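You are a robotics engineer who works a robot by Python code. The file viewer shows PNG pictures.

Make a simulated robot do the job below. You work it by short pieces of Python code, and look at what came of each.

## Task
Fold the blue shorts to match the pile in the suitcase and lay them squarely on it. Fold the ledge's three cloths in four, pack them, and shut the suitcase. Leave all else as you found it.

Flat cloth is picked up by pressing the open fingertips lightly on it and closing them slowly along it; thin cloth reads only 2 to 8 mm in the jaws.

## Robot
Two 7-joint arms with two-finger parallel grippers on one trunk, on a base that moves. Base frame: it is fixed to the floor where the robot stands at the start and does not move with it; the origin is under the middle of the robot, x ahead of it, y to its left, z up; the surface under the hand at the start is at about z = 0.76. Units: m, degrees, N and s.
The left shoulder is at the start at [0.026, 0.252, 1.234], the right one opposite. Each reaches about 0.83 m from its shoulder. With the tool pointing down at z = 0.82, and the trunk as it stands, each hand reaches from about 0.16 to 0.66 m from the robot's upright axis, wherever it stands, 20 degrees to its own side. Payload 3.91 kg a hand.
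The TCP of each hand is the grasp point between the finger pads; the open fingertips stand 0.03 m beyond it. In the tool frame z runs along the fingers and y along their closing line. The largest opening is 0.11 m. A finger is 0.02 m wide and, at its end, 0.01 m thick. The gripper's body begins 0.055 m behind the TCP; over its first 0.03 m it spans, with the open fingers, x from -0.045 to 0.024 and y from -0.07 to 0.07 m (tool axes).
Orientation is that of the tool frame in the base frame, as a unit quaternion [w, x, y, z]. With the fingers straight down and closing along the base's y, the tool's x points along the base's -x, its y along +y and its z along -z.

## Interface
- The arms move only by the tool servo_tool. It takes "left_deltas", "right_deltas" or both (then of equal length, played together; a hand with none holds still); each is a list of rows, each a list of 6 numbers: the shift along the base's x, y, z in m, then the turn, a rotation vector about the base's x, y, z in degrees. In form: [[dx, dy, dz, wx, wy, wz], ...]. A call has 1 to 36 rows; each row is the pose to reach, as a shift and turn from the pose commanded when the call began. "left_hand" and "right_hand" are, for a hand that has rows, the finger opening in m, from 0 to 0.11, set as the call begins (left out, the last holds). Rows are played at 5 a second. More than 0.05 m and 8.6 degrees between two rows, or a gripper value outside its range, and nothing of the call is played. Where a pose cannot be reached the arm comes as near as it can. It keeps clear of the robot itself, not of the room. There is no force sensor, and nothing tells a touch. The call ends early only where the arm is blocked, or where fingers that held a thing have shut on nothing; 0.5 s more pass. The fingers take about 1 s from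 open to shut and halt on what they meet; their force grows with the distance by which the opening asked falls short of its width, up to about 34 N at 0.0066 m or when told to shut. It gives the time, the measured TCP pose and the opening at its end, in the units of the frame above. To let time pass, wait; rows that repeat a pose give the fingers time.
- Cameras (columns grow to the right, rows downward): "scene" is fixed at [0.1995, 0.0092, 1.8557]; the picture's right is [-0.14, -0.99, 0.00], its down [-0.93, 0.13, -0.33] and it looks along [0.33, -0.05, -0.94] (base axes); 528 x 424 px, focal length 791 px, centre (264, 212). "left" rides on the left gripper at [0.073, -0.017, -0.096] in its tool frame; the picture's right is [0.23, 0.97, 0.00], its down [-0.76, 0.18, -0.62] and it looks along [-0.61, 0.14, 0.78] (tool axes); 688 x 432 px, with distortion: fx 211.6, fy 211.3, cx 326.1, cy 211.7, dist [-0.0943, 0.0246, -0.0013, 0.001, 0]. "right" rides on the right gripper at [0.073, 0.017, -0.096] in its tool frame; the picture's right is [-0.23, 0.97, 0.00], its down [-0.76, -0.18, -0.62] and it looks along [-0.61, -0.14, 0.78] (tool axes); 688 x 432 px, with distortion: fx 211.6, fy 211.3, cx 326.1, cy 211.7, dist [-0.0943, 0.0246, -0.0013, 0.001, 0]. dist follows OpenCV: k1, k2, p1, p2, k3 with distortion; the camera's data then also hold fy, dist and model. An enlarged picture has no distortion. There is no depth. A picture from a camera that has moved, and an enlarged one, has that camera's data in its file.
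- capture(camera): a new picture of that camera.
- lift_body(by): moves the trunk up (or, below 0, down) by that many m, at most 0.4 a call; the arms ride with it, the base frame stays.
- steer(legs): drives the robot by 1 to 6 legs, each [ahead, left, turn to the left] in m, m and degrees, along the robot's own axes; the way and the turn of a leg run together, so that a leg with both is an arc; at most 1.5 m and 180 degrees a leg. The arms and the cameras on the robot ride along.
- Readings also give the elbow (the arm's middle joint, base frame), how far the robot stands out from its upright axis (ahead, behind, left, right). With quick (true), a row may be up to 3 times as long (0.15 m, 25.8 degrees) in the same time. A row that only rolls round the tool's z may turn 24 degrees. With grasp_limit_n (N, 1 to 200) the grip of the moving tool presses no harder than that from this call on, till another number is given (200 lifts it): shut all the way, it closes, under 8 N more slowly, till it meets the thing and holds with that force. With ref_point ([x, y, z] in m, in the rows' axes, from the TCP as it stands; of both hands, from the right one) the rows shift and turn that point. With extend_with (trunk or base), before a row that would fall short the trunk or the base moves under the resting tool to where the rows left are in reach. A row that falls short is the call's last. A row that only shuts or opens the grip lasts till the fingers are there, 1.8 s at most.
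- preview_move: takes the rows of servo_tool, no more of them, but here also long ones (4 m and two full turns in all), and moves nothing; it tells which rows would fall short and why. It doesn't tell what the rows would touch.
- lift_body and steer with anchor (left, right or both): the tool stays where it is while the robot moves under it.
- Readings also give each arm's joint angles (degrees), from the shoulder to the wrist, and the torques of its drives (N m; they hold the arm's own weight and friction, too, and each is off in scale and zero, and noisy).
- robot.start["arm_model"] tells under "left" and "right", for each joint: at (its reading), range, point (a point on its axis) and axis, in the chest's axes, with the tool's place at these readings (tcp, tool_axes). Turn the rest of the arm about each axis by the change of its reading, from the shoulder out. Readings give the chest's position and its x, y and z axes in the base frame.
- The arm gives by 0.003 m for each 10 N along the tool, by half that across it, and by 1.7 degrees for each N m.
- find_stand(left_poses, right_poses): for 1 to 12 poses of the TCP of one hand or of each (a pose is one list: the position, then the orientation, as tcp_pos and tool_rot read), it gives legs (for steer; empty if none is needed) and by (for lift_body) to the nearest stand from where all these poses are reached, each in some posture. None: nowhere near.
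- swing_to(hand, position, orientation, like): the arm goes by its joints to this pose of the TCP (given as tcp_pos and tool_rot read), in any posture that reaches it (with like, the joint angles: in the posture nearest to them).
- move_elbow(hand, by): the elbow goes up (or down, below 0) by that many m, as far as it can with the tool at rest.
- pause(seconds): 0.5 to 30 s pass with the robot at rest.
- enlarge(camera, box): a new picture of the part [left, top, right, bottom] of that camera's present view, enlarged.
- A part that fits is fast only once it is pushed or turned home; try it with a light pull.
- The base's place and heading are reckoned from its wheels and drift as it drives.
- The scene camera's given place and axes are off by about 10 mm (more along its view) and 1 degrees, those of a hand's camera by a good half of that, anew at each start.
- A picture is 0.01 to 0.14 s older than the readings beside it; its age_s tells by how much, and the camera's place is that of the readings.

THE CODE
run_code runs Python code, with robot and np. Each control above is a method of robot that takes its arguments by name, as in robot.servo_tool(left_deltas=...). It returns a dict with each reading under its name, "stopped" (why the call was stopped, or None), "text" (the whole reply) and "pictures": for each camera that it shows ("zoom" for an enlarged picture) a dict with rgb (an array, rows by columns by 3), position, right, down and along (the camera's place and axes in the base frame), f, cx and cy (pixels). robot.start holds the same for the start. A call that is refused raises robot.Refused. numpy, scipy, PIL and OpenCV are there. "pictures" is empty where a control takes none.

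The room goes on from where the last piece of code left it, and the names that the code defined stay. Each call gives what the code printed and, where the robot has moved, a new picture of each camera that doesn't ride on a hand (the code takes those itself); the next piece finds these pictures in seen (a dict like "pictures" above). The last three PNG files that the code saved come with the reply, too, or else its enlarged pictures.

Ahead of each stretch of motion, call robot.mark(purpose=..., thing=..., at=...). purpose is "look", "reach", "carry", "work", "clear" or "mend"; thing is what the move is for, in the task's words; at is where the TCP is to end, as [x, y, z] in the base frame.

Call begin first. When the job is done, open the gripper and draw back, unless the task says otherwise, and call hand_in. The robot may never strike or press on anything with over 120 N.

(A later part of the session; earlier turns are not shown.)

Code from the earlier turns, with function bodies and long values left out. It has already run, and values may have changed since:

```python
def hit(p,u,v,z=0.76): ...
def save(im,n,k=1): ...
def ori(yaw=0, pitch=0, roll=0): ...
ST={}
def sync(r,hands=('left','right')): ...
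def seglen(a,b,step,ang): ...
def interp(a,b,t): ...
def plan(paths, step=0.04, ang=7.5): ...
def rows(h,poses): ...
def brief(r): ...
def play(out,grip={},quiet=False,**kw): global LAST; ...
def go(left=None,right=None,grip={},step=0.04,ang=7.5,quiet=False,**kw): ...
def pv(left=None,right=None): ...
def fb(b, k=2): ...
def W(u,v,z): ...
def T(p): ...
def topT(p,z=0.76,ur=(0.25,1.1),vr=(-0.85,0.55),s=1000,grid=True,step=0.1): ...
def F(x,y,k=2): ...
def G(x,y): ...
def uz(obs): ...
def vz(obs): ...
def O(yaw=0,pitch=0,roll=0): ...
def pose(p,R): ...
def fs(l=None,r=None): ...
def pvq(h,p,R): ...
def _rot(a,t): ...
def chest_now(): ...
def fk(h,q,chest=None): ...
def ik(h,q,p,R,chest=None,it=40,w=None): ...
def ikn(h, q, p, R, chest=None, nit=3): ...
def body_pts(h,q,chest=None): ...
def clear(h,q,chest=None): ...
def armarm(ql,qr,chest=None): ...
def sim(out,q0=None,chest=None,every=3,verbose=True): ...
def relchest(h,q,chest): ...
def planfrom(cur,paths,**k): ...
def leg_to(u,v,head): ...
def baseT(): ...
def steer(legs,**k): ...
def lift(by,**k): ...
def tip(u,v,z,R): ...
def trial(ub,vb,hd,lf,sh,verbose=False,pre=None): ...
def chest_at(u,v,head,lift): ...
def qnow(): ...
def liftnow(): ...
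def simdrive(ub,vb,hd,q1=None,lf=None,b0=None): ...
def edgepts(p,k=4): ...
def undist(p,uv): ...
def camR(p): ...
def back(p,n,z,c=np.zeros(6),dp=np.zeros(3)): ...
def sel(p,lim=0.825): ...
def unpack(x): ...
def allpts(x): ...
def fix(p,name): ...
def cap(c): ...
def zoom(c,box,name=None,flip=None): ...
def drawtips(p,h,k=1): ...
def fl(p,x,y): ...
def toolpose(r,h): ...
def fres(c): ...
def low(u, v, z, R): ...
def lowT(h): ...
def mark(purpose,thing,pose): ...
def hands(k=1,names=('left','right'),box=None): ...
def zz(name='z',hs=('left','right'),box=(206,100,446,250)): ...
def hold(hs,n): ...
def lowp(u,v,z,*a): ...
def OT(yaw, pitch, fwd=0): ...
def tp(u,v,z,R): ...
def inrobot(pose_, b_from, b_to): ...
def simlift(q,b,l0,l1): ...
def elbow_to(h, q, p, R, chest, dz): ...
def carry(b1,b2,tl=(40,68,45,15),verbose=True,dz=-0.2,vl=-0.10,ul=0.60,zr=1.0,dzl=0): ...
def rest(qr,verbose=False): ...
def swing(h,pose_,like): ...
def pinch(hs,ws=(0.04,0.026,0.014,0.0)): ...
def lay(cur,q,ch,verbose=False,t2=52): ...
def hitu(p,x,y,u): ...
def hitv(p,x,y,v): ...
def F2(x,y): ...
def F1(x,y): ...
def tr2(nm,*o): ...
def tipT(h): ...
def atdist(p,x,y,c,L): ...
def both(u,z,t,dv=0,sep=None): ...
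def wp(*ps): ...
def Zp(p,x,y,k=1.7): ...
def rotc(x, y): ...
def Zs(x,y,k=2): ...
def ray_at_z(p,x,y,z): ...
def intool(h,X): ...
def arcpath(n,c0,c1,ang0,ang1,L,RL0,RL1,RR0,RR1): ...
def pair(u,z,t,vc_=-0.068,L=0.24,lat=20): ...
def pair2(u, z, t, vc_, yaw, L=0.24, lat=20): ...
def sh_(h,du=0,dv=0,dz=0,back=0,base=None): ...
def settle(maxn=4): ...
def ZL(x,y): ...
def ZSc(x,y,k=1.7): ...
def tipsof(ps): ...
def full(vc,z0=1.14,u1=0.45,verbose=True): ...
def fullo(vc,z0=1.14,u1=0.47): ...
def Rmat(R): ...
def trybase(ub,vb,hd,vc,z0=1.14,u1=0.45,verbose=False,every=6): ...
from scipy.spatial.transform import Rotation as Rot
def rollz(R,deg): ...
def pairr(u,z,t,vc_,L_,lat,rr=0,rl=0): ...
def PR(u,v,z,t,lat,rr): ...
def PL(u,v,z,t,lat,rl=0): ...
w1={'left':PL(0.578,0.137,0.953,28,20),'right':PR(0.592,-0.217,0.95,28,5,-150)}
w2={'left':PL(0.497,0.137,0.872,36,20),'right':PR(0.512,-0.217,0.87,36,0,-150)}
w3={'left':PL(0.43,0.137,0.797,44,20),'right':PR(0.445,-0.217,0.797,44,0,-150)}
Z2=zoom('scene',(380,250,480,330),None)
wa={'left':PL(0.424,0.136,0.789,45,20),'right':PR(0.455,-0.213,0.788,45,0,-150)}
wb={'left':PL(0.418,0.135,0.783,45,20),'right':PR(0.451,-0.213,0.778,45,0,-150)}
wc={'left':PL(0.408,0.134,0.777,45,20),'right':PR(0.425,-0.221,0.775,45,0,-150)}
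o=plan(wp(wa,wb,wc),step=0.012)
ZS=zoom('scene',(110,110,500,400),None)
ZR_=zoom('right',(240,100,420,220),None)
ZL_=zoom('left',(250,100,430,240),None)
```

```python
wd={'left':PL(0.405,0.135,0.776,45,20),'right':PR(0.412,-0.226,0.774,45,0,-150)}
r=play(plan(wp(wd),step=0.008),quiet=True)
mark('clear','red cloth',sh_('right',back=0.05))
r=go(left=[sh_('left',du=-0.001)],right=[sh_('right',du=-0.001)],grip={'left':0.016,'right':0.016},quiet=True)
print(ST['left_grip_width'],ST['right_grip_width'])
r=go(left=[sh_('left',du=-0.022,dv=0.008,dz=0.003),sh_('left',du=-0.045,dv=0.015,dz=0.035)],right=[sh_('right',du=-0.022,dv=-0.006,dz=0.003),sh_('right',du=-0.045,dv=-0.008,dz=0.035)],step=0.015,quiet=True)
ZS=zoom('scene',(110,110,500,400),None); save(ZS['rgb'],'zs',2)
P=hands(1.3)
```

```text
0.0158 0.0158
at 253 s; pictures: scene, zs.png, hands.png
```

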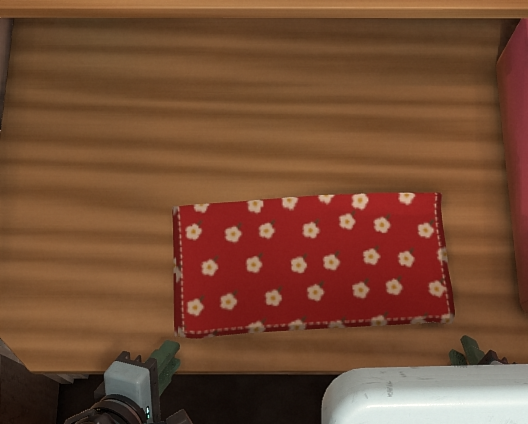

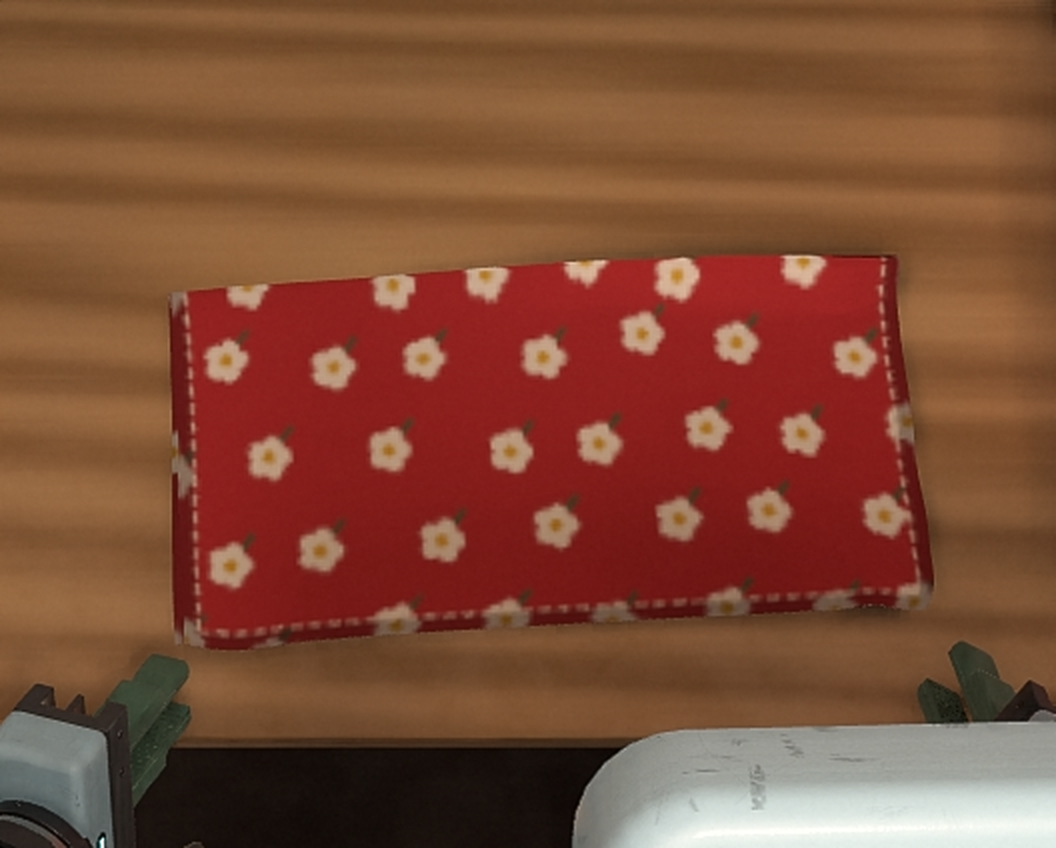

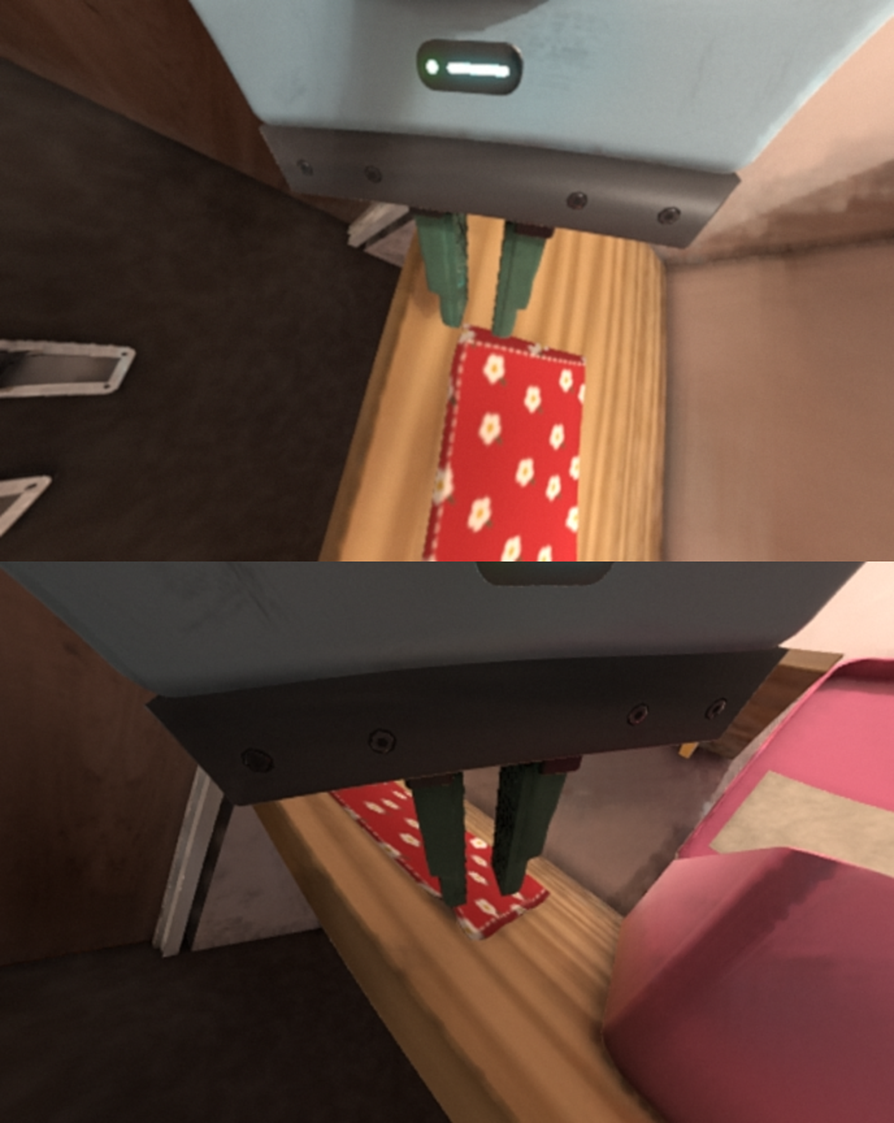

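```python
C=[T(hit(ZS,*Zs(*px,2),z)) for px,z in (((170,294),0.765),((897,256),0.768),((933,607),0.763),((176,643),0.763))]
for c in C: print(np.round(c,3))
mf=(C[0]+C[1])/2; mn=(C[2]+C[3])/2; print('mid far',mf,'mid near',mn)
print(np.round(T(hit(ZS,*Zs(535,267,2),0.768)),3),np.round(T(hit(ZS,*Zs(555,626,2),0.763)),3))
d=(mf-mn); d[2]=0; d/=np.linalg.norm(d); yw=np.degrees(np.arctan2(d[1],d[0])); print(yw)
pf=mf-0.022*d; pn=mn+0.022*d; print(pf,pn,np.linalg.norm(pf-pn))
print(tipT('left'),tipT('right'),qnow())
def tryR(far):
    near='left' if far=='right' else 'right'
    Rf=O(yw,-8); Rn=O(yw,18)
    paths={}
    paths[far]=[tp(0.47,(-0.16 if far=='right' else 0.10),0.85,O(yw+(0 if far=='right' else 30),15)),tp(pf[0],pf[1]+(-0.02 if far=='right' else 0.02),0.82,Rf),tp(pf[0],pf[1],0.80,Rf),tp(pf[0],pf[1],0.757,Rf),tp(pf[0],pf[1],0.99,Rf)]
    paths[near]=[tp(0.38,(-0.22 if near=='right' else 0.12),0.84,O(yw+(0 if near=='right' else 30),30)),tp(pn[0]-0.01,pn[1]+(-0.06 if near=='right' else 0.06),0.82,Rn),tp(pn[0],pn[1],0.80,Rn),tp(pn[0],pn[1],0.757,Rn),tp(pn[0],pn[1],0.99,Rn)]
    o=plan(paths); return sim(o,every=4)
for far in ('left','right'):
    print(far); _=tryR(far)
```

```text
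[0.577 0.162 0.765]
[ 0.599 -0.231  0.768]
[ 0.408 -0.237  0.763]
[0.389 0.153 0.763]
mid far [ 0.588  -0.0344  0.7665] mid near [ 0.3984 -0.0425  0.763 ]
[ 0.592 -0.035  0.768] [ 0.398 -0.042  0.763]
2.444132739174081
[ 0.5661 -0.0353  0.7665] [ 0.4203 -0.0416  0.763 ] 0.14588447569009091
[0.3587 0.1503 0.811 ] [ 0.3647 -0.2328  0.8092] {'left': array([ -2.5,  68.4, -28.2, 121.6,  14. , -23.2, 148.6]), 'right': array([  77.3,   21.9, -119.2,  119.4,    6. ,  -91.8,   57.3])}
left
 0 | l tcp[0.35 0.15 0.84] el[0.02 0.4  1.1 ] j[ 10  70 -38 122  22 -29 141] e=0.000 (0.028, 'wallL', 'elbow') | r tcp[ 0.35 -0.23  0.83] el[ 0.29 -0.51  1.07] j[  76   23 -116  119    8  -92   60] e=0.000 (0.091, 'caseF', 'body') 0.26
 4 | l tcp[0.4  0.13 0.85] el[0.11 0.37 1.08] j[ 39  61 -53 118  42 -60 109] e=0.000 (0.055, 'wallL', 'elbow') | r tcp[ 0.35 -0.23  0.85] el[ 0.28 -0.52  1.06] j[  72   25 -105  120   14  -92   73] e=0.000 (0.08, 'caseF', 'body') 0.207
 8 | l tcp[0.45 0.1  0.87] el[0.19 0.32 1.06] j[ 58  46 -61 107  45 -86  90] e=0.000 (0.112, 'wallL', 'elbow') | r tcp[ 0.36 -0.22  0.86] el[ 0.27 -0.53  1.05] j[ 68  27 -94 120  21 -91  87] e=0.000 (0.074, 'caseF', 'body') 0.168
12 | l tcp[0.52 0.04 0.86] el[0.27 0.23 1.07] j[ 69  28 -66  80  55 -90  62] e=0.000 (0.123, 'ledge', 'wrist') | r tcp[ 0.38 -0.16  0.86] el[ 0.28 -0.47  1.04] j[ 68  16 -88 107  30 -90  87] e=0.000 (0.106, 'caseF', 'body') 0.093
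16 | l tcp[ 0.57 -0.03  0.84] el[0.32 0.09 1.1 ] j[ 78   4 -68  33  63 -86  29] e=0.000 (0.049, 'ledge', 'motor') | r tcp[ 0.41 -0.07  0.84] el[ 0.29 -0.38  1.04] j[ 68   0 -86  83  36 -86  81] e=0.000 (0.114, 'caseF', 'elbow') 0.049
20 | l tcp[ 0.57 -0.04  0.83] el[0.32 0.01 1.13] j[ 82 -10 -68   4  65 -79  16] e=0.004 (0.057, 'ledge', 'motor') | r tcp[ 0.41 -0.04  0.82] el[ 0.28 -0.34  1.04] j[ 68  -6 -87  74  36 -83  80] e=0.000 (0.119, 'caseF', 'elbow') -0.007
24 | l tcp[ 0.57 -0.04  0.98] el[0.33 0.   1.2 ] j[ 97 -11 -87   3  88 -96  16] e=0.032 (-0.018, 'ledge', 'wrist') | r tcp[ 0.41 -0.04  0.98] el[ 0.32 -0.35  1.1 ] j[  79   -6  -77   88   46 -101   82] e=0.000 (0.148, 'caseF', 'elbow') -0.06
25 | l tcp[ 0.57 -0.04  1.02] el[0.33 0.   1.22] j[ 101  -11  -89    3   90 -100   16] e=0.034 (-0.002, 'ledge', 'neck') | r tcp[ 0.41 -0.04  1.02] el[ 0.32 -0.34  1.13] j[  83   -6  -75   89   50 -104   83] e=0.000 (0.168, 'caseF', 'elbow') -0.064
worst {'left': (-0.018, 'ledge', 'wrist', 24), 'right': (0.074, 'caseF', 'body', 8)} arms (-0.064, 'elbow', 'wrist', 25) ikerr 0.034
right
 0 | l tcp[0.34 0.16 0.83] el[0.01 0.4  1.1 ] j[  4  70 -34 123  17 -30 143] e=0.000 (0.029, 'wallL', 'elbow') | r tcp[ 0.36 -0.23  0.84] el[ 0.29 -0.51  1.08] j[  77   22 -115  118   11  -91   59] e=0.000 (0.088, 'caseF', 'body') 0.251
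 4 | l tcp[0.35 0.14 0.85] el[0.06 0.38 1.07] j[ 25  64 -47 128  24 -62 118] e=0.000 (0.046, 'wallL', 'elbow') | r tcp[ 0.4  -0.2   0.85] el[ 0.3  -0.49  1.08] j[ 76  19 -98 108  29 -88  65] e=0.000 (0.083, 'caseF', 'body') 0.179
 8 | l tcp[0.36 0.12 0.86] el[0.12 0.34 1.04] j[ 39  52 -57 127  20 -91  99] e=0.000 (0.087, 'wallL', 'elbow') | r tcp[ 0.45 -0.17  0.87] el[ 0.3  -0.46  1.07] j[ 74  14 -85  93  44 -86  71] e=0.000 (0.102, 'caseF', 'body') 0.143
12 | l tcp[0.39 0.06 0.86] el[0.17 0.3  1.02] j[ 48  43 -63 120  27 -91  78] e=0.000 (0.124, 'wallL', 'elbow') | r tcp[ 0.53 -0.1   0.86] el[ 0.31 -0.31  1.11] j[ 80 -11 -77  39  61 -81  48] e=0.000 (0.108, 'ledge', 'motor') 0.064
16 | l tcp[ 0.41 -0.04  0.83] el[0.21 0.23 1.  ] j[ 53  29 -68 107  29 -89  69] e=0.000 (0.123, 'table', 'body') | r tcp[ 0.57 -0.04  0.83] el[ 0.29 -0.26  1.13] j[ 83 -22 -90  18  81 -71  38] e=0.067 (0.105, 'ledge', 'motor') 0.013
20 | l tcp[ 0.41 -0.04  0.86] el[0.22 0.23 1.01] j[ 55  29 -66 111  32 -94  69] e=0.000 (0.158, 'table', 'body') | r tcp[ 0.57 -0.04  0.86] el[ 0.3  -0.26  1.14] j[ 86 -22 -90  19  83 -75  39] e=0.060 (0.089, 'ledge', 'motor') 0.017
24 | l tcp[ 0.41 -0.04  1.02] el[0.28 0.24 1.1 ] j[  75   30  -64  121   54 -108   78] e=0.000 (0.157, 'wallL2', 'elbow') | r tcp[ 0.57 -0.04  1.02] el[ 0.31 -0.26  1.22] j[101 -22 -90  21  93 -88  41] e=0.042 (0.073, 'ledge', 'neck') 0.03
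worst {'left': (0.029, 'wallL', 'elbow', 0), 'right': (0.064, 'ledge', 'wrist', 23)} arms (0.007, 'body', 'cam', 18) ikerr 0.0788
at 253 s; pictures: none, as the robot has not moved
```

```python
import io, contextlib
def ride(pose,b0,b1):
    p=T(np.array(pose[0])); dth=np.radians(b1[2]-b0[2]); c,s=np.cos(dth),np.sin(dth)
    d=p[:2]-np.array(b0[:2]); q=np.array([b1[0]+c*d[0]-s*d[1],b1[1]+s*d[0]+c*d[1],p[2]])
    return (W(*q),Rot.from_euler('z',dth)*pose[1])
def qsim(o,q0,ch):
    f=io.StringIO()
    with contextlib.redirect_stdout(f): q=sim(o,q0=q0,chest=ch,verbose=False)
    return q,f.getvalue().strip()
def pickpaths(far,tf,tn):
    near='left' if far=='right' else 'right'
    Rf=O(yw,tf); Rn=O(yw,tn)
    return {far:[tp(pf[0],pf[1],0.82,Rf),tp(pf[0],pf[1],0.757,Rf),tp(pf[0]-0.03,pf[1],0.99,Rf)],
            near:[tp(pn[0],pn[1],0.82,Rn),tp(pn[0],pn[1],0.757,Rn),tp(pn[0]-0.03,pn[1],0.99,Rn)]}
pre={'left':[tp(0.42,0.10,0.88,O(30,20))],'right':[tp(0.36,-0.20,0.88,O(10,30))]}
qa,msg=qsim(plan(pre),None,None); print(msg,{h:np.round(qa[h]) for h in qa})
b0=baseT()
for b1 in ((0.085,-0.185,-18),(0.06,-0.12,-10),(0.05,-0.155,-10),(0.07,-0.08,0),(0.03,-0.155,-18),(b0[0],b0[1],b0[2])):
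    cur={h:ride(pre[h][-1],b0,b1) for h in pre}
    for far in ('left','right'):
        for tf,tn in ((10,35),):
            q2,msg=qsim(planfrom(cur,pickpaths(far,tf,tn)),qa,chest_at(*b1,0))
            print(np.round(b1,3),far,tf,tn,msg)
```

```text
worst {'left': (0.027, 'wallL', 'elbow', 0), 'right': (0.093, 'caseF', 'body', 0)} arms (0.141, 'cam', 'body', 9) ikerr 0.0001 {'left': array([ 56.,  47., -60., 120.,  39., -98.,  89.]), 'right': array([ 70.,  26., -90., 126.,  26., -94.,  86.])}
[  0.085  -0.185 -18.   ] left 10 35 worst {'left': (0.083, 'table', 'body', 9), 'right': (0.043, 'caseF', 'body', 1)} arms (0.035, 'upper', 'motor', 15) ikerr 0.024
[  0.085  -0.185 -18.   ] right 10 35 worst {'left': (0.062, 'table', 'cam', 10), 'right': (0.035, 'caseF', 'body', 1)} arms (-0.034, 'body', 'cam', 6) ikerr 0.1059
[  0.06  -0.12 -10.  ] left 10 35 worst {'left': (0.068, 'wallL2', 'elbow', 0), 'right': (0.063, 'table', 'cam', 6)} arms (0.04, 'cam', 'body', 2) ikerr 0.0002
[  0.06  -0.12 -10.  ] right 10 35 worst {'left': (0.062, 'table', 'cam', 8), 'right': (0.079, 'caseF', 'body', 0)} arms (-0.037, 'body', 'cam', 4) ikerr 0.0303
[  0.05   -0.155 -10.   ] left 10 35 worst {'left': (0.083, 'table', 'body', 7), 'right': (0.063, 'table', 'cam', 7)} arms (0.037, 'cam', 'body', 3) ikerr 0.0001
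[  0.05   -0.155 -10.   ] right 10 35 worst {'left': (0.062, 'table', 'cam', 9), 'right': (0.058, 'caseF', 'body', 0)} arms (-0.037, 'body', 'cam', 5) ikerr 0.0465
[ 0.07 -0.08  0.  ] left 10 35 worst {'left': (0.058, 'wallL', 'elbow', 0), 'right': (0.05, 'caseF', 'elbow', 6)} arms (0.026, 'cam', 'body', 3) ikerr 0.0002
[ 0.07 -0.08  0.  ] right 10 35 worst {'left': (0.048, 'wallL', 'elbow', 0), 'right': (0.082, 'caseF', 'elbow', 7)} arms (-0.014, 'body', 'cam', 3) ikerr 0.0001
[  0.03   -0.155 -18.   ] left 10 35 worst {'left': (0.083, 'table', 'body', 9), 'right': (0.063, 'table', 'cam', 9)} arms (0.044, 'cam', 'body', 5) ikerr 0.0002
[  0.03   -0.155 -18.   ] right 10 35 worst {'left': (0.062, 'table', 'cam', 10), 'right': (0.054, 'caseF', 'body', 1)} arms (-0.038, 'body', 'cam', 6) ikerr 0.0891
[-0.013 -0.155  0.3  ] left 10 35 worst {'left': (0.083, 'table', 'body', 7), 'right': (0.063, 'table', 'cam', 7)} arms (0.025, 'cam', 'body', 3) ikerr 0.0001
[-0.013 -0.155  0.3  ] right 10 35 worst {'left': (0.062, 'table', 'cam', 8), 'right': (0.092, 'table', 'body', 8)} arms (-0.023, 'body', 'cam', 4) ikerr 0.0357
at 253 s; pictures: none, as the robot has not moved
```

```python
Rf=O(yw,10); Rn=O(yw,33)
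lf_=mf-0.029*d; ln_=mn+0.017*d
print(lf_,ln_)
ap={'left':[tp(0.43,0.12,0.85,O(45,25)),tp(0.53,0.03,0.845,O(12,12)),low(lf_[0],lf_[1],0.815,Rf),low(lf_[0],lf_[1],0.79,Rf)],
    'right':[tp(0.36,-0.205,0.84,O(25,35)),tp(0.375,-0.12,0.84,O(8,34)),low(ln_[0]-0.005,ln_[1],0.815,Rn),low(ln_[0],ln_[1],0.79,Rn)]}
o=plan(ap); q1=sim(o,every=2)
```

```text
[ 0.5591 -0.0356  0.7665] [ 0.4153 -0.0418  0.763 ]
 0 | l tcp[0.35 0.15 0.84] el[0.02 0.4  1.1 ] j[  8  69 -36 123  19 -32 142] e=0.000 (0.029, 'wallL', 'elbow') | r tcp[ 0.34 -0.23  0.83] el[ 0.29 -0.52  1.08] j[  77   23 -117  120    7  -90   60] e=0.000 (0.091, 'caseF', 'body') 0.26
 2 | l tcp[0.37 0.14 0.85] el[0.06 0.39 1.08] j[ 23  66 -44 124  29 -51 128] e=0.000 (0.039, 'wallL', 'elbow') | r tcp[ 0.34 -0.23  0.84] el[ 0.29 -0.53  1.08] j[  76   26 -113  122   10  -87   64] e=0.000 (0.086, 'caseF', 'body') 0.23
 4 | l tcp[0.38 0.13 0.86] el[0.1  0.37 1.06] j[ 34  59 -49 123  32 -70 117] e=0.000 (0.061, 'wallL', 'elbow') | r tcp[ 0.34 -0.22  0.85] el[ 0.28 -0.54  1.07] j[  74   28 -109  123   12  -83   69] e=0.000 (0.082, 'caseF', 'body') 0.203
 6 | l tcp[0.4  0.12 0.87] el[0.14 0.34 1.04] j[ 44  51 -54 120  31 -87 109] e=0.000 (0.091, 'wallL', 'elbow') | r tcp[ 0.34 -0.22  0.86] el[ 0.27 -0.55  1.07] j[  73   30 -105  124   15  -79   74] e=0.000 (0.079, 'caseF', 'body') 0.181
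 8 | l tcp[0.42 0.11 0.88] el[0.18 0.3  1.04] j[  52   43  -60  114   29 -101  100] e=0.000 (0.124, 'wallL', 'elbow') | r tcp[ 0.34 -0.21  0.86] el[ 0.26 -0.56  1.07] j[  71   33 -101  125   17  -75   79] e=0.000 (0.076, 'caseF', 'body') 0.165
10 | l tcp[0.46 0.08 0.88] el[0.21 0.28 1.04] j[ 58  38 -61 105  36 -95  85] e=0.000 (0.148, 'wallL', 'elbow') | r tcp[ 0.35 -0.18  0.86] el[ 0.27 -0.52  1.05] j[ 70  24 -98 120  17 -83  84] e=0.000 (0.103, 'caseF', 'body') 0.121
12 | l tcp[0.5  0.05 0.87] el[0.25 0.25 1.05] j[ 63  32 -62  93  43 -90  69] e=0.000 (0.167, 'ledge', 'wrist') | r tcp[ 0.36 -0.14  0.86] el[ 0.28 -0.47  1.04] j[ 68  16 -96 113  18 -89  89] e=0.000 (0.117, 'caseF', 'elbow') 0.093
14 | l tcp[0.54 0.01 0.86] el[0.27 0.21 1.06] j[ 67  24 -64  80  47 -86  56] e=0.000 (0.13, 'ledge', 'wrist') | r tcp[ 0.37 -0.1   0.86] el[ 0.28 -0.41  1.03] j[ 67   6 -94 102  19 -91  91] e=0.000 (0.111, 'caseF', 'elbow') 0.065
16 | l tcp[ 0.56 -0.04  0.85] el[0.29 0.16 1.06] j[ 70  15 -66  66  48 -81  47] e=0.000 (0.111, 'ledge', 'motor') | r tcp[ 0.4  -0.04  0.85] el[ 0.28 -0.35  1.04] j[ 67  -4 -92  85  20 -87  90] e=0.000 (0.116, 'caseF', 'elbow') 0.052
17 | l tcp[ 0.56 -0.04  0.82] el[0.29 0.15 1.05] j[ 69  14 -67  62  47 -78  46] e=0.000 (0.118, 'table', 'body') | r tcp[ 0.41 -0.04  0.82] el[ 0.27 -0.35  1.03] j[ 66  -5 -93  80  19 -83  90] e=0.000 (0.097, 'table', 'cam') 0.047
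worst {'left': (0.029, 'wallL', 'elbow', 0), 'right': (0.076, 'caseF', 'body', 8)} arms (0.047, 'cam', 'body', 17) ikerr 0.0001
at 253 s; pictures: none, as the robot has not moved
```

```python
mark('reach','red cloth, middle line',low(lf_[0],lf_[1],0.756,Rf))
r=play(o,grip={'left':0.06,'right':0.06},quiet=True)
P=hands(1.3)
print(lowT('left'),lowT('right'))
```

```text
[ 0.5586 -0.0353  0.79  ] [ 0.4148 -0.0404  0.7908]
at 257 s; pictures: scene, hands.png
```

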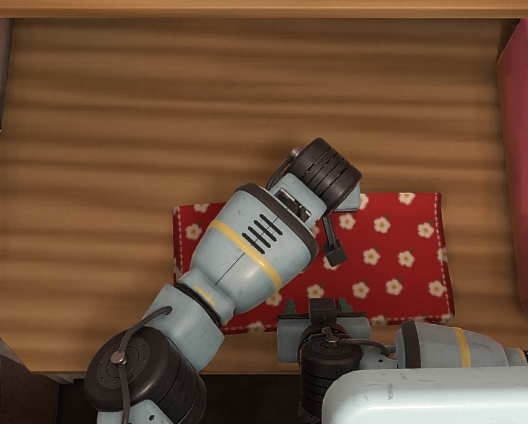

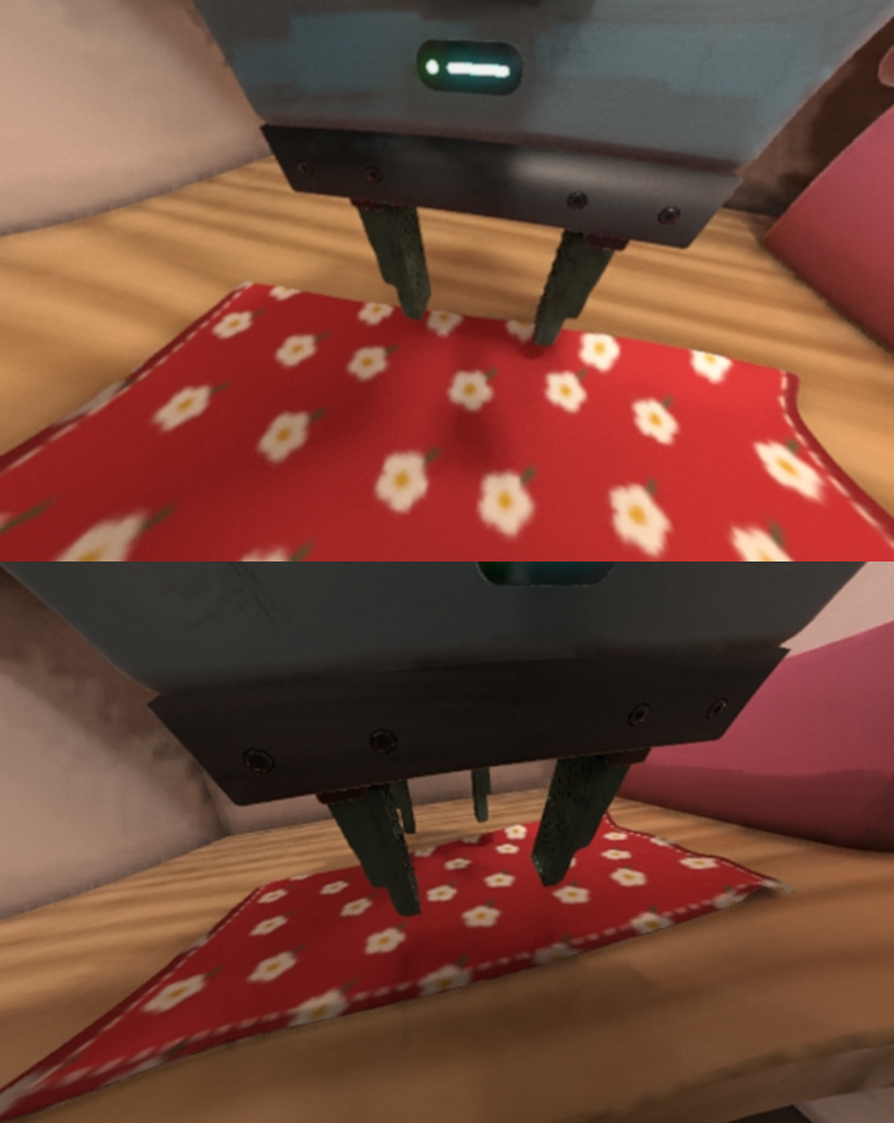

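```python
a=T(hit(P['left'],*F(246,283,1.3),0.768)); b=T(hit(P['left'],*F(798,375,1.3),0.772)); print(a,b,(a+b)/2)
for px in ((480,316),(100,405),(850,490)): print(np.round(T(hit(P['left'],*F(*px,1.3),0.766)),3))
for px in ((778,886),(450,990),(258,888),(100,1020),(690,850)): print(np.round(T(hit(P['right'],*F(px[0],px[1]-561.6,1.3),0.765)),3))
```

```text
[0.568  0.1433 0.768 ] [ 0.5951 -0.227   0.772 ] [ 0.5815 -0.0418  0.77  ]
[ 0.591 -0.032  0.766]
[0.474 0.136 0.766]
[ 0.539 -0.215  0.766]
[ 0.407 -0.214  0.765]
[ 0.391 -0.018  0.765]
[0.55  0.152 0.765]
[0.413 0.144 0.765]
[ 0.47  -0.218  0.765]
at 257 s; pictures: none, as the robot has not moved
```

```python
r=go(left=[low(lf_[0],lf_[1]-0.001,0.768,Rf),low(lf_[0],lf_[1]-0.001,0.7555,Rf)],right=[low(ln_[0],ln_[1],0.768,Rn),low(ln_[0],ln_[1],0.7555,Rn)],step=0.012,quiet=True)
print(lowT('left'),lowT('right'))
r=pinch(('left','right'),(0.045,0.03,0.016,0.0))
P=hands(1.3)
```

```text
[ 0.5586 -0.0367  0.7586] [ 0.4147 -0.0397  0.7602]
259.5 [0.045, 0.0434] None
261.0 [0.0298, 0.0282] None
261.9 [0.0139, 0.0158] None
262.9 [0.0019, 0.0077] None
[array([ 0.5585, -0.0363,  0.7585]), array([ 0.414 , -0.0388,  0.7607])]
at 263 s; pictures: scene, hands.png
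```

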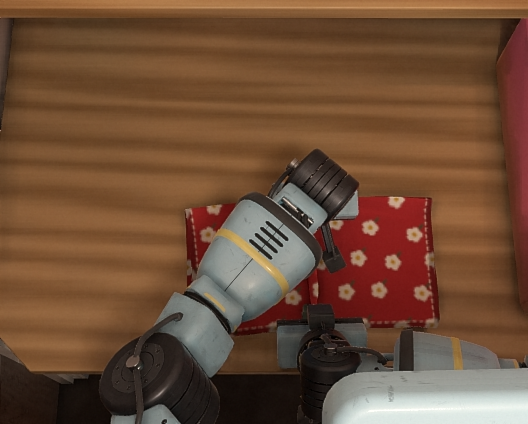

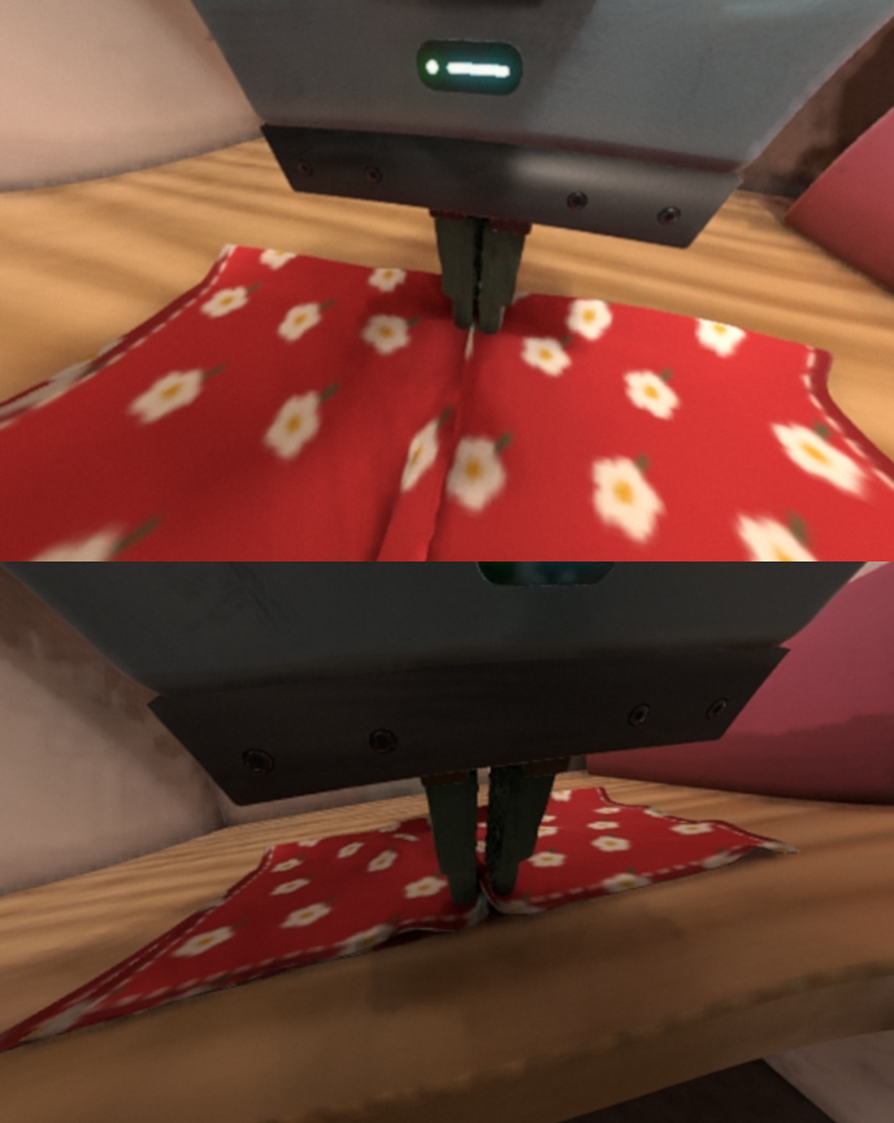

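```python
ZR_=zoom('right',(260,130,370,200),None); save(ZR_['rgb'][::-1,::-1],'zr',1.5)
ZL_=zoom('left',(270,130,380,220),None); save(ZL_['rgb'][::-1,::-1],'zl',1.5)
ZS=zoom('scene',(160,170,460,360),None); save(ZS['rgb'],'zs',2)
r=robot.capture(camera='right'); print({k:r[k] for k in r if 'width' in k})
```

```text
{}
at 264 s; pictures: zr.png, zl.png, zs.png
```

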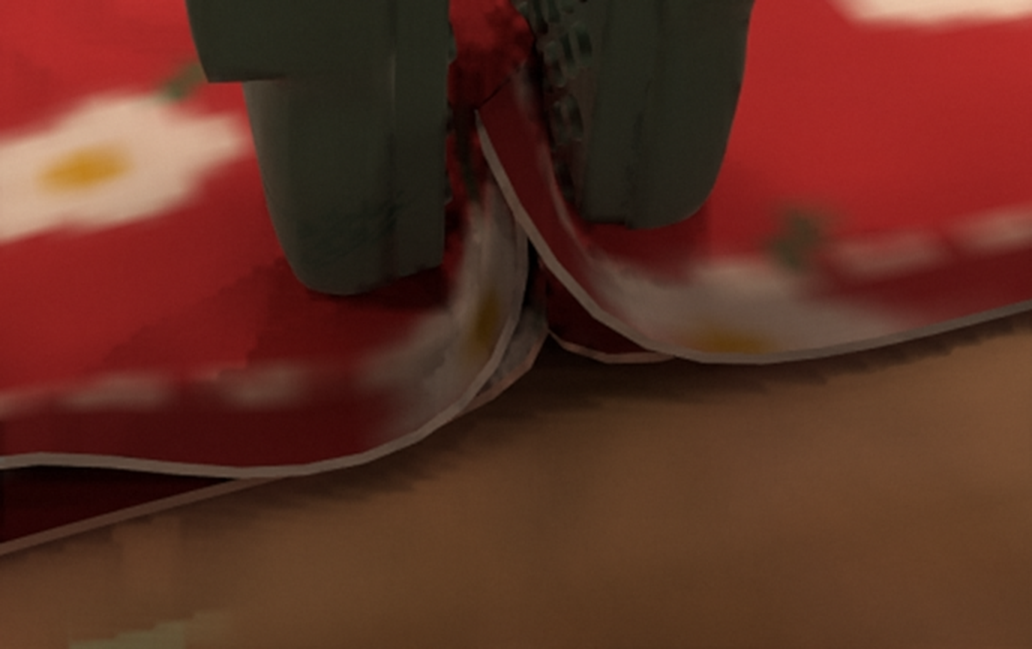

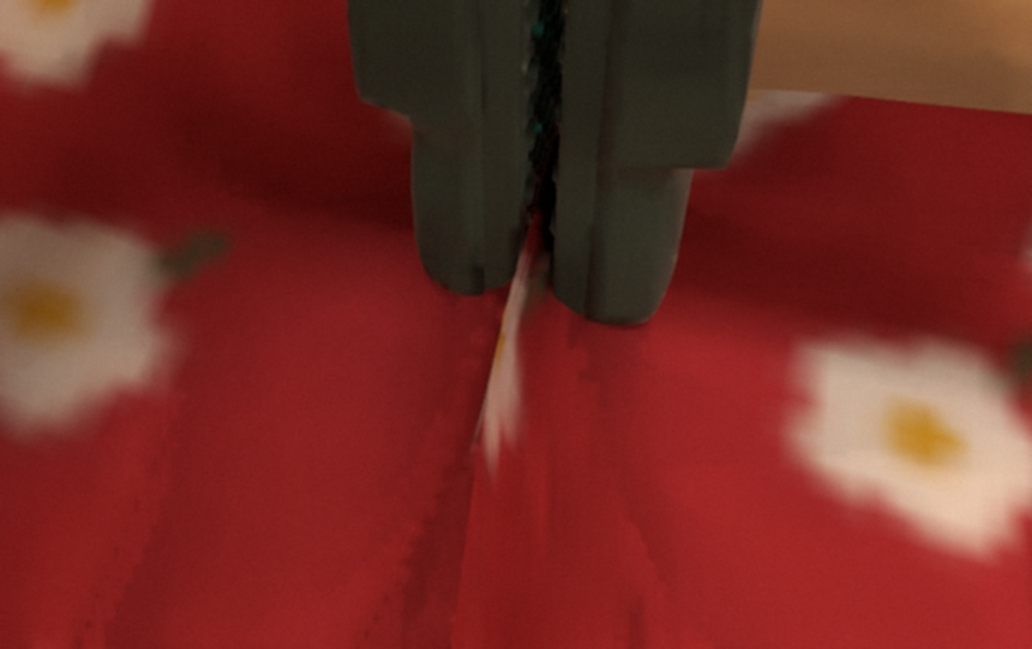

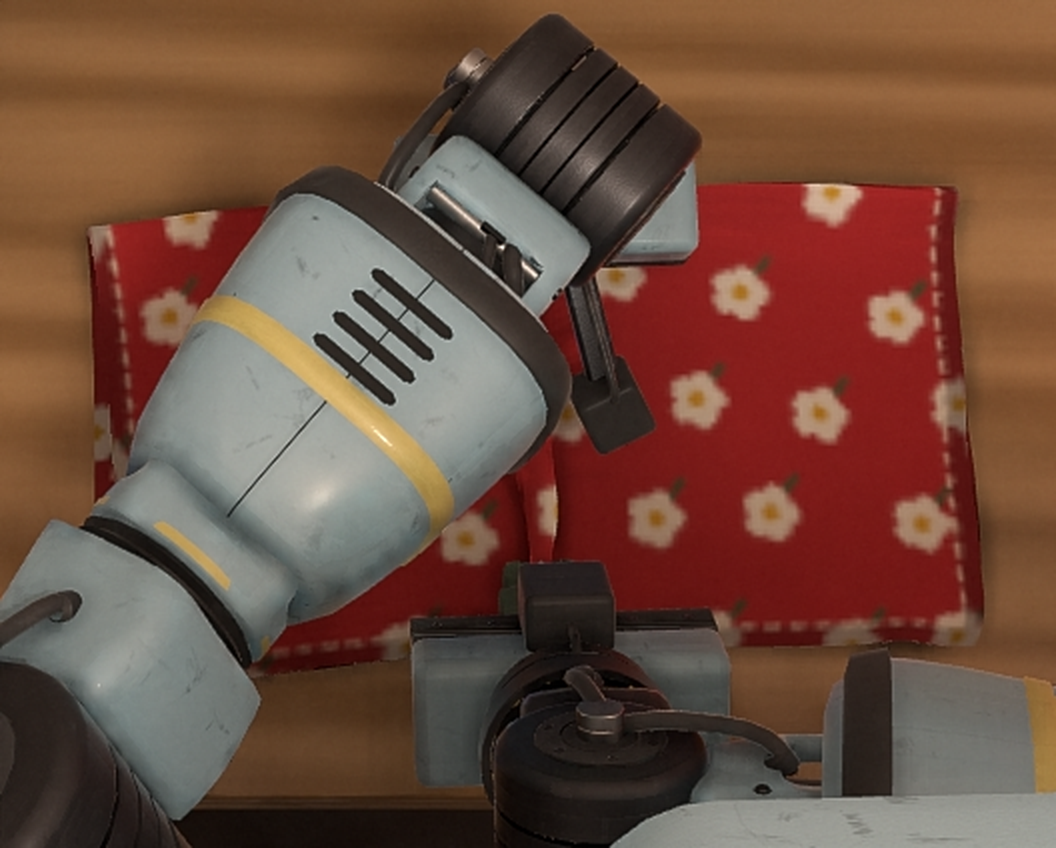

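```python
tl,tr=tipT('left'),tipT('right'); S=np.linalg.norm((tl-tr)[:2]); print(tl,tr,S)
def RP(cu,cv,z,phi,pl,pr,fwd=0,S_=None):
    s=S if S_ is None else S_
    e=np.array([np.cos(np.radians(phi)),np.sin(np.radians(phi))])*s/2
    return {'left':tp(cu+e[0],cv+e[1],z,OT(phi,pl,fwd)),'right':tp(cu-e[0],cv-e[1],z,OT(phi,pr,fwd))}
c0=(tl+tr)/2
liftp=wp(RP(c0[0],c0[1],0.80,yw,10,33),RP(c0[0]-0.01,c0[1],0.93,yw,8,30),RP(c0[0]-0.025,c0[1]-0.02,1.0,yw+15,4,25),RP(0.44,-0.09,1.07,50,-5,18),RP(0.42,-0.12,1.13,85,-12,10))
ol=plan(liftp); qa=sim(ol,every=3)
b0=baseT()
def placep(cv,ue=0.77,zt=0.812,Lh=0.18):
    return wp(RP(0.62,cv+0.06,1.12,90,-14,8,15),RP(ue,cv,zt+Lh+0.05,90,-18,5,25),RP(ue,cv,zt+Lh+0.005,90,-18,5,25),RP(ue-0.05,cv,zt+Lh-0.015,90,-18,5,22),RP(ue-0.20,cv,0.85,90,-18,5,25))
for b1 in ((0.085,-0.185,-18),(0.11,-0.2,-18),(0.10,-0.22,-12),(0.12,-0.2,-25),(0.13,-0.25,-15)):
    cur={h:ride(liftp[h][-1],b0,b1) for h in liftp}
    q2,msg=qsim(planfrom(cur,placep(-0.49)),qa,chest_at(*b1,0))
    print(b1,msg)
```

```text
[ 0.5684 -0.0358  0.7603] [ 0.4223 -0.0384  0.7662] 0.14609256854185942
 0 | l tcp[ 0.56 -0.04  0.81] el[0.28 0.14 1.05] j[ 67  12 -65  59  45 -77  44] e=0.000 (0.105, 'table', 'body') | r tcp[ 0.41 -0.04  0.81] el[ 0.26 -0.35  1.02] j[ 64  -5 -93  77  18 -81  89] e=0.000 (0.084, 'table', 'cam') 0.048
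 3 | l tcp[ 0.56 -0.03  0.89] el[0.29 0.17 1.07] j[ 72  17 -62  71  49 -89  47] e=0.000 (0.093, 'ledge', 'wrist') | r tcp[ 0.4  -0.04  0.89] el[ 0.29 -0.35  1.05] j[ 69  -4 -88  89  24 -93  87] e=0.000 (0.12, 'caseF', 'elbow') 0.048
 6 | l tcp[ 0.55 -0.03  0.98] el[0.31 0.17 1.1 ] j[  78   17  -58   78   54 -102   55] e=0.000 (0.09, 'ledge', 'wrist') | r tcp[ 0.39 -0.05  0.98] el[ 0.31 -0.37  1.08] j[  76   -2  -80  100   35 -102   82] e=0.000 (0.136, 'caseF', 'elbow') 0.046
 9 | l tcp[ 0.53 -0.04  1.04] el[0.32 0.18 1.15] j[  86   20  -61   81   66 -107   76] e=0.000 (0.083, 'ledge', 'body') | r tcp[ 0.39 -0.1   1.04] el[ 0.33 -0.42  1.12] j[  83    7  -74  110   51 -101   67] e=0.000 (0.163, 'caseF', 'elbow') 0.044
12 | l tcp[ 0.5  -0.03  1.09] el[0.32 0.21 1.19] j[  94   24  -68   86   82 -106  102] e=0.000 (0.098, 'ledge', 'body') | r tcp[ 0.39 -0.14  1.08] el[ 0.33 -0.47  1.15] j[  87   15  -67  114   66 -100   46] e=0.000 (0.186, 'caseF', 'elbow') 0.049
15 | l tcp[ 0.46 -0.04  1.12] el[0.31 0.24 1.22] j[  99   29  -70   94   93 -103  128] e=0.000 (0.134, 'ledge', 'body') | r tcp[ 0.4  -0.17  1.12] el[ 0.33 -0.49  1.18] j[  91   19  -63  110   80 -101   21] e=0.000 (0.189, 'wallR', 'elbow') 0.049
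18 | l tcp[ 0.43 -0.04  1.16] el[0.3  0.26 1.23] j[ 101   33  -67  103   98 -101  156] e=0.000 (0.13, 'wallL2', 'elbow') | r tcp[ 0.41 -0.2   1.16] el[ 0.33 -0.5   1.23] j[ 100   21  -66  102   92 -103   -4] e=0.000 (0.177, 'wallR', 'elbow') 0.057
worst {'left': (0.08, 'ledge', 'body', 8), 'right': (0.084, 'table', 'cam', 0)} arms (0.041, 'fore', 'body', 5) ikerr 0.0001
(0.085, -0.185, -18) worst {'left': (-0.008, 'ledge', 'fore', 12), 'right': (-0.018, 'wallR', 'elbow', 19)} arms (0.054, 'cam', 'body', 1) ikerr 0.0194
(0.11, -0.2, -18) worst {'left': (-0.019, 'ledge', 'fore', 11), 'right': (-0.037, 'wallR', 'elbow', 18)} arms (0.054, 'cam', 'body', 1) ikerr 0.0002
(0.1, -0.22, -12) worst {'left': (-0.01, 'ledge', 'fore', 11), 'right': (-0.063, 'wallR', 'elbow', 18)} arms (0.056, 'cam', 'body', 0) ikerr 0.0002
(0.12, -0.2, -25) worst {'left': (-0.028, 'ledge', 'fore', 11), 'right': (-0.021, 'wallR', 'elbow', 18)} arms (0.052, 'cam', 'body', 1) ikerr 0.0134
(0.13, -0.25, -15) worst {'left': (-0.025, 'ledge', 'fore', 10), 'right': (-0.066, 'wallR', 'elbow', 15)} arms (0.055, 'cam', 'body', 0) ikerr 0.0001
at 264 s; pictures: none, as the robot has not moved
```

```python
def placep(cv,ue=0.76,zt=0.812,Lh=0.18,fw=48,pl=-8,pr=8,fe=28):
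    return wp(RP(0.60,cv+0.03,1.12,90,pl,pr,30),RP(ue-0.03,cv,zt+Lh+0.07,90,pl,pr,fw),RP(ue,cv,zt+Lh+0.005,90,pl,pr,fw),RP(ue-0.05,cv,zt+Lh-0.015,90,pl,pr,fw-4),RP(ue-0.195,cv,0.85,90,pl,pr,fe))
ch0=chest_at(*b0,0)
for dz in (0,-0.08,-0.14):
  qb=dict(qa)
  if dz: qb['right']=elbow_to('right',qa['right'],liftp['right'][-1][0],liftp['right'][-1][1],ch0,dz)
  print('dz',dz,np.round(qb['right']))
  for b1 in ((0.085,-0.185,-18),(0.06,-0.16,-18),(0.08,-0.16,-25),(0.07,-0.18,-10)):
    cur={h:ride(liftp[h][-1],b0,b1) for h in liftp}
    q2,msg=qsim(planfrom(cur,placep(-0.49)),qb,chest_at(*b1,0))
    print(b1,msg)
```

```text
dz 0 [ 100.   21.  -66.  102.   92. -103.   -4.]
(0.085, -0.185, -18) worst {'left': (0.016, 'caseL', 'body', 18), 'right': (-0.019, 'wallR', 'elbow', 18)} arms (0.043, 'cam', 'body', 4) ikerr 0.0002
(0.06, -0.16, -18) worst {'left': (0.016, 'caseL', 'body', 19), 'right': (0.014, 'wallR', 'elbow', 6)} arms (0.043, 'cam', 'body', 5) ikerr 0.0002
(0.08, -0.16, -25) worst {'left': (0.016, 'caseL', 'body', 18), 'right': (0.022, 'caseF', 'body', 18)} arms (0.042, 'cam', 'body', 3) ikerr 0.0002
(0.07, -0.18, -10) worst {'left': (0.016, 'caseL', 'body', 19), 'right': (-0.032, 'wallR', 'elbow', 19)} arms (0.043, 'cam', 'body', 6) ikerr 0.0082
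dz -0.08 [  93.   18.  -56.  103.   86. -112.   -4.]
(0.085, -0.185, -18) worst {'left': (0.016, 'caseL', 'body', 18), 'right': (-0.014, 'wallR', 'elbow', 5)} arms (0.043, 'cam', 'body', 4) ikerr 0.0002
(0.06, -0.16, -18) worst {'left': (0.016, 'caseL', 'body', 19), 'right': (0.018, 'wallR', 'elbow', 6)} arms (0.043, 'cam', 'body', 5) ikerr 0.0002
(0.08, -0.16, -25) worst {'left': (0.016, 'caseL', 'body', 18), 'right': (0.022, 'caseF', 'body', 18)} arms (0.042, 'cam', 'body', 3) ikerr 0.0002
(0.07, -0.18, -10) worst {'left': (0.016, 'caseL', 'body', 19), 'right': (-0.028, 'wallR', 'elbow', 19)} arms (0.043, 'cam', 'body', 6) ikerr 0.0082
dz -0.14 [  93.   18.  -56.  103.   86. -112.   -4.]
(0.085, -0.185, -18) worst {'left': (0.016, 'caseL', 'body', 18), 'right': (-0.014, 'wallR', 'elbow', 5)} arms (0.043, 'cam', 'body', 4) ikerr 0.0002
(0.06, -0.16, -18) worst {'left': (0.016, 'caseL', 'body', 19), 'right': (0.018, 'wallR', 'elbow', 6)} arms (0.043, 'cam', 'body', 5) ikerr 0.0002
(0.08, -0.16, -25) worst {'left': (0.016, 'caseL', 'body', 18), 'right': (0.022, 'caseF', 'body', 18)} arms (0.042, 'cam', 'body', 3) ikerr 0.0002
(0.07, -0.18, -10) worst {'left': (0.016, 'caseL', 'body', 19), 'right': (-0.028, 'wallR', 'elbow', 19)} arms (0.043, 'cam', 'body', 6) ikerr 0.0082
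at 264 s; pictures: none, as the robot has not moved
```

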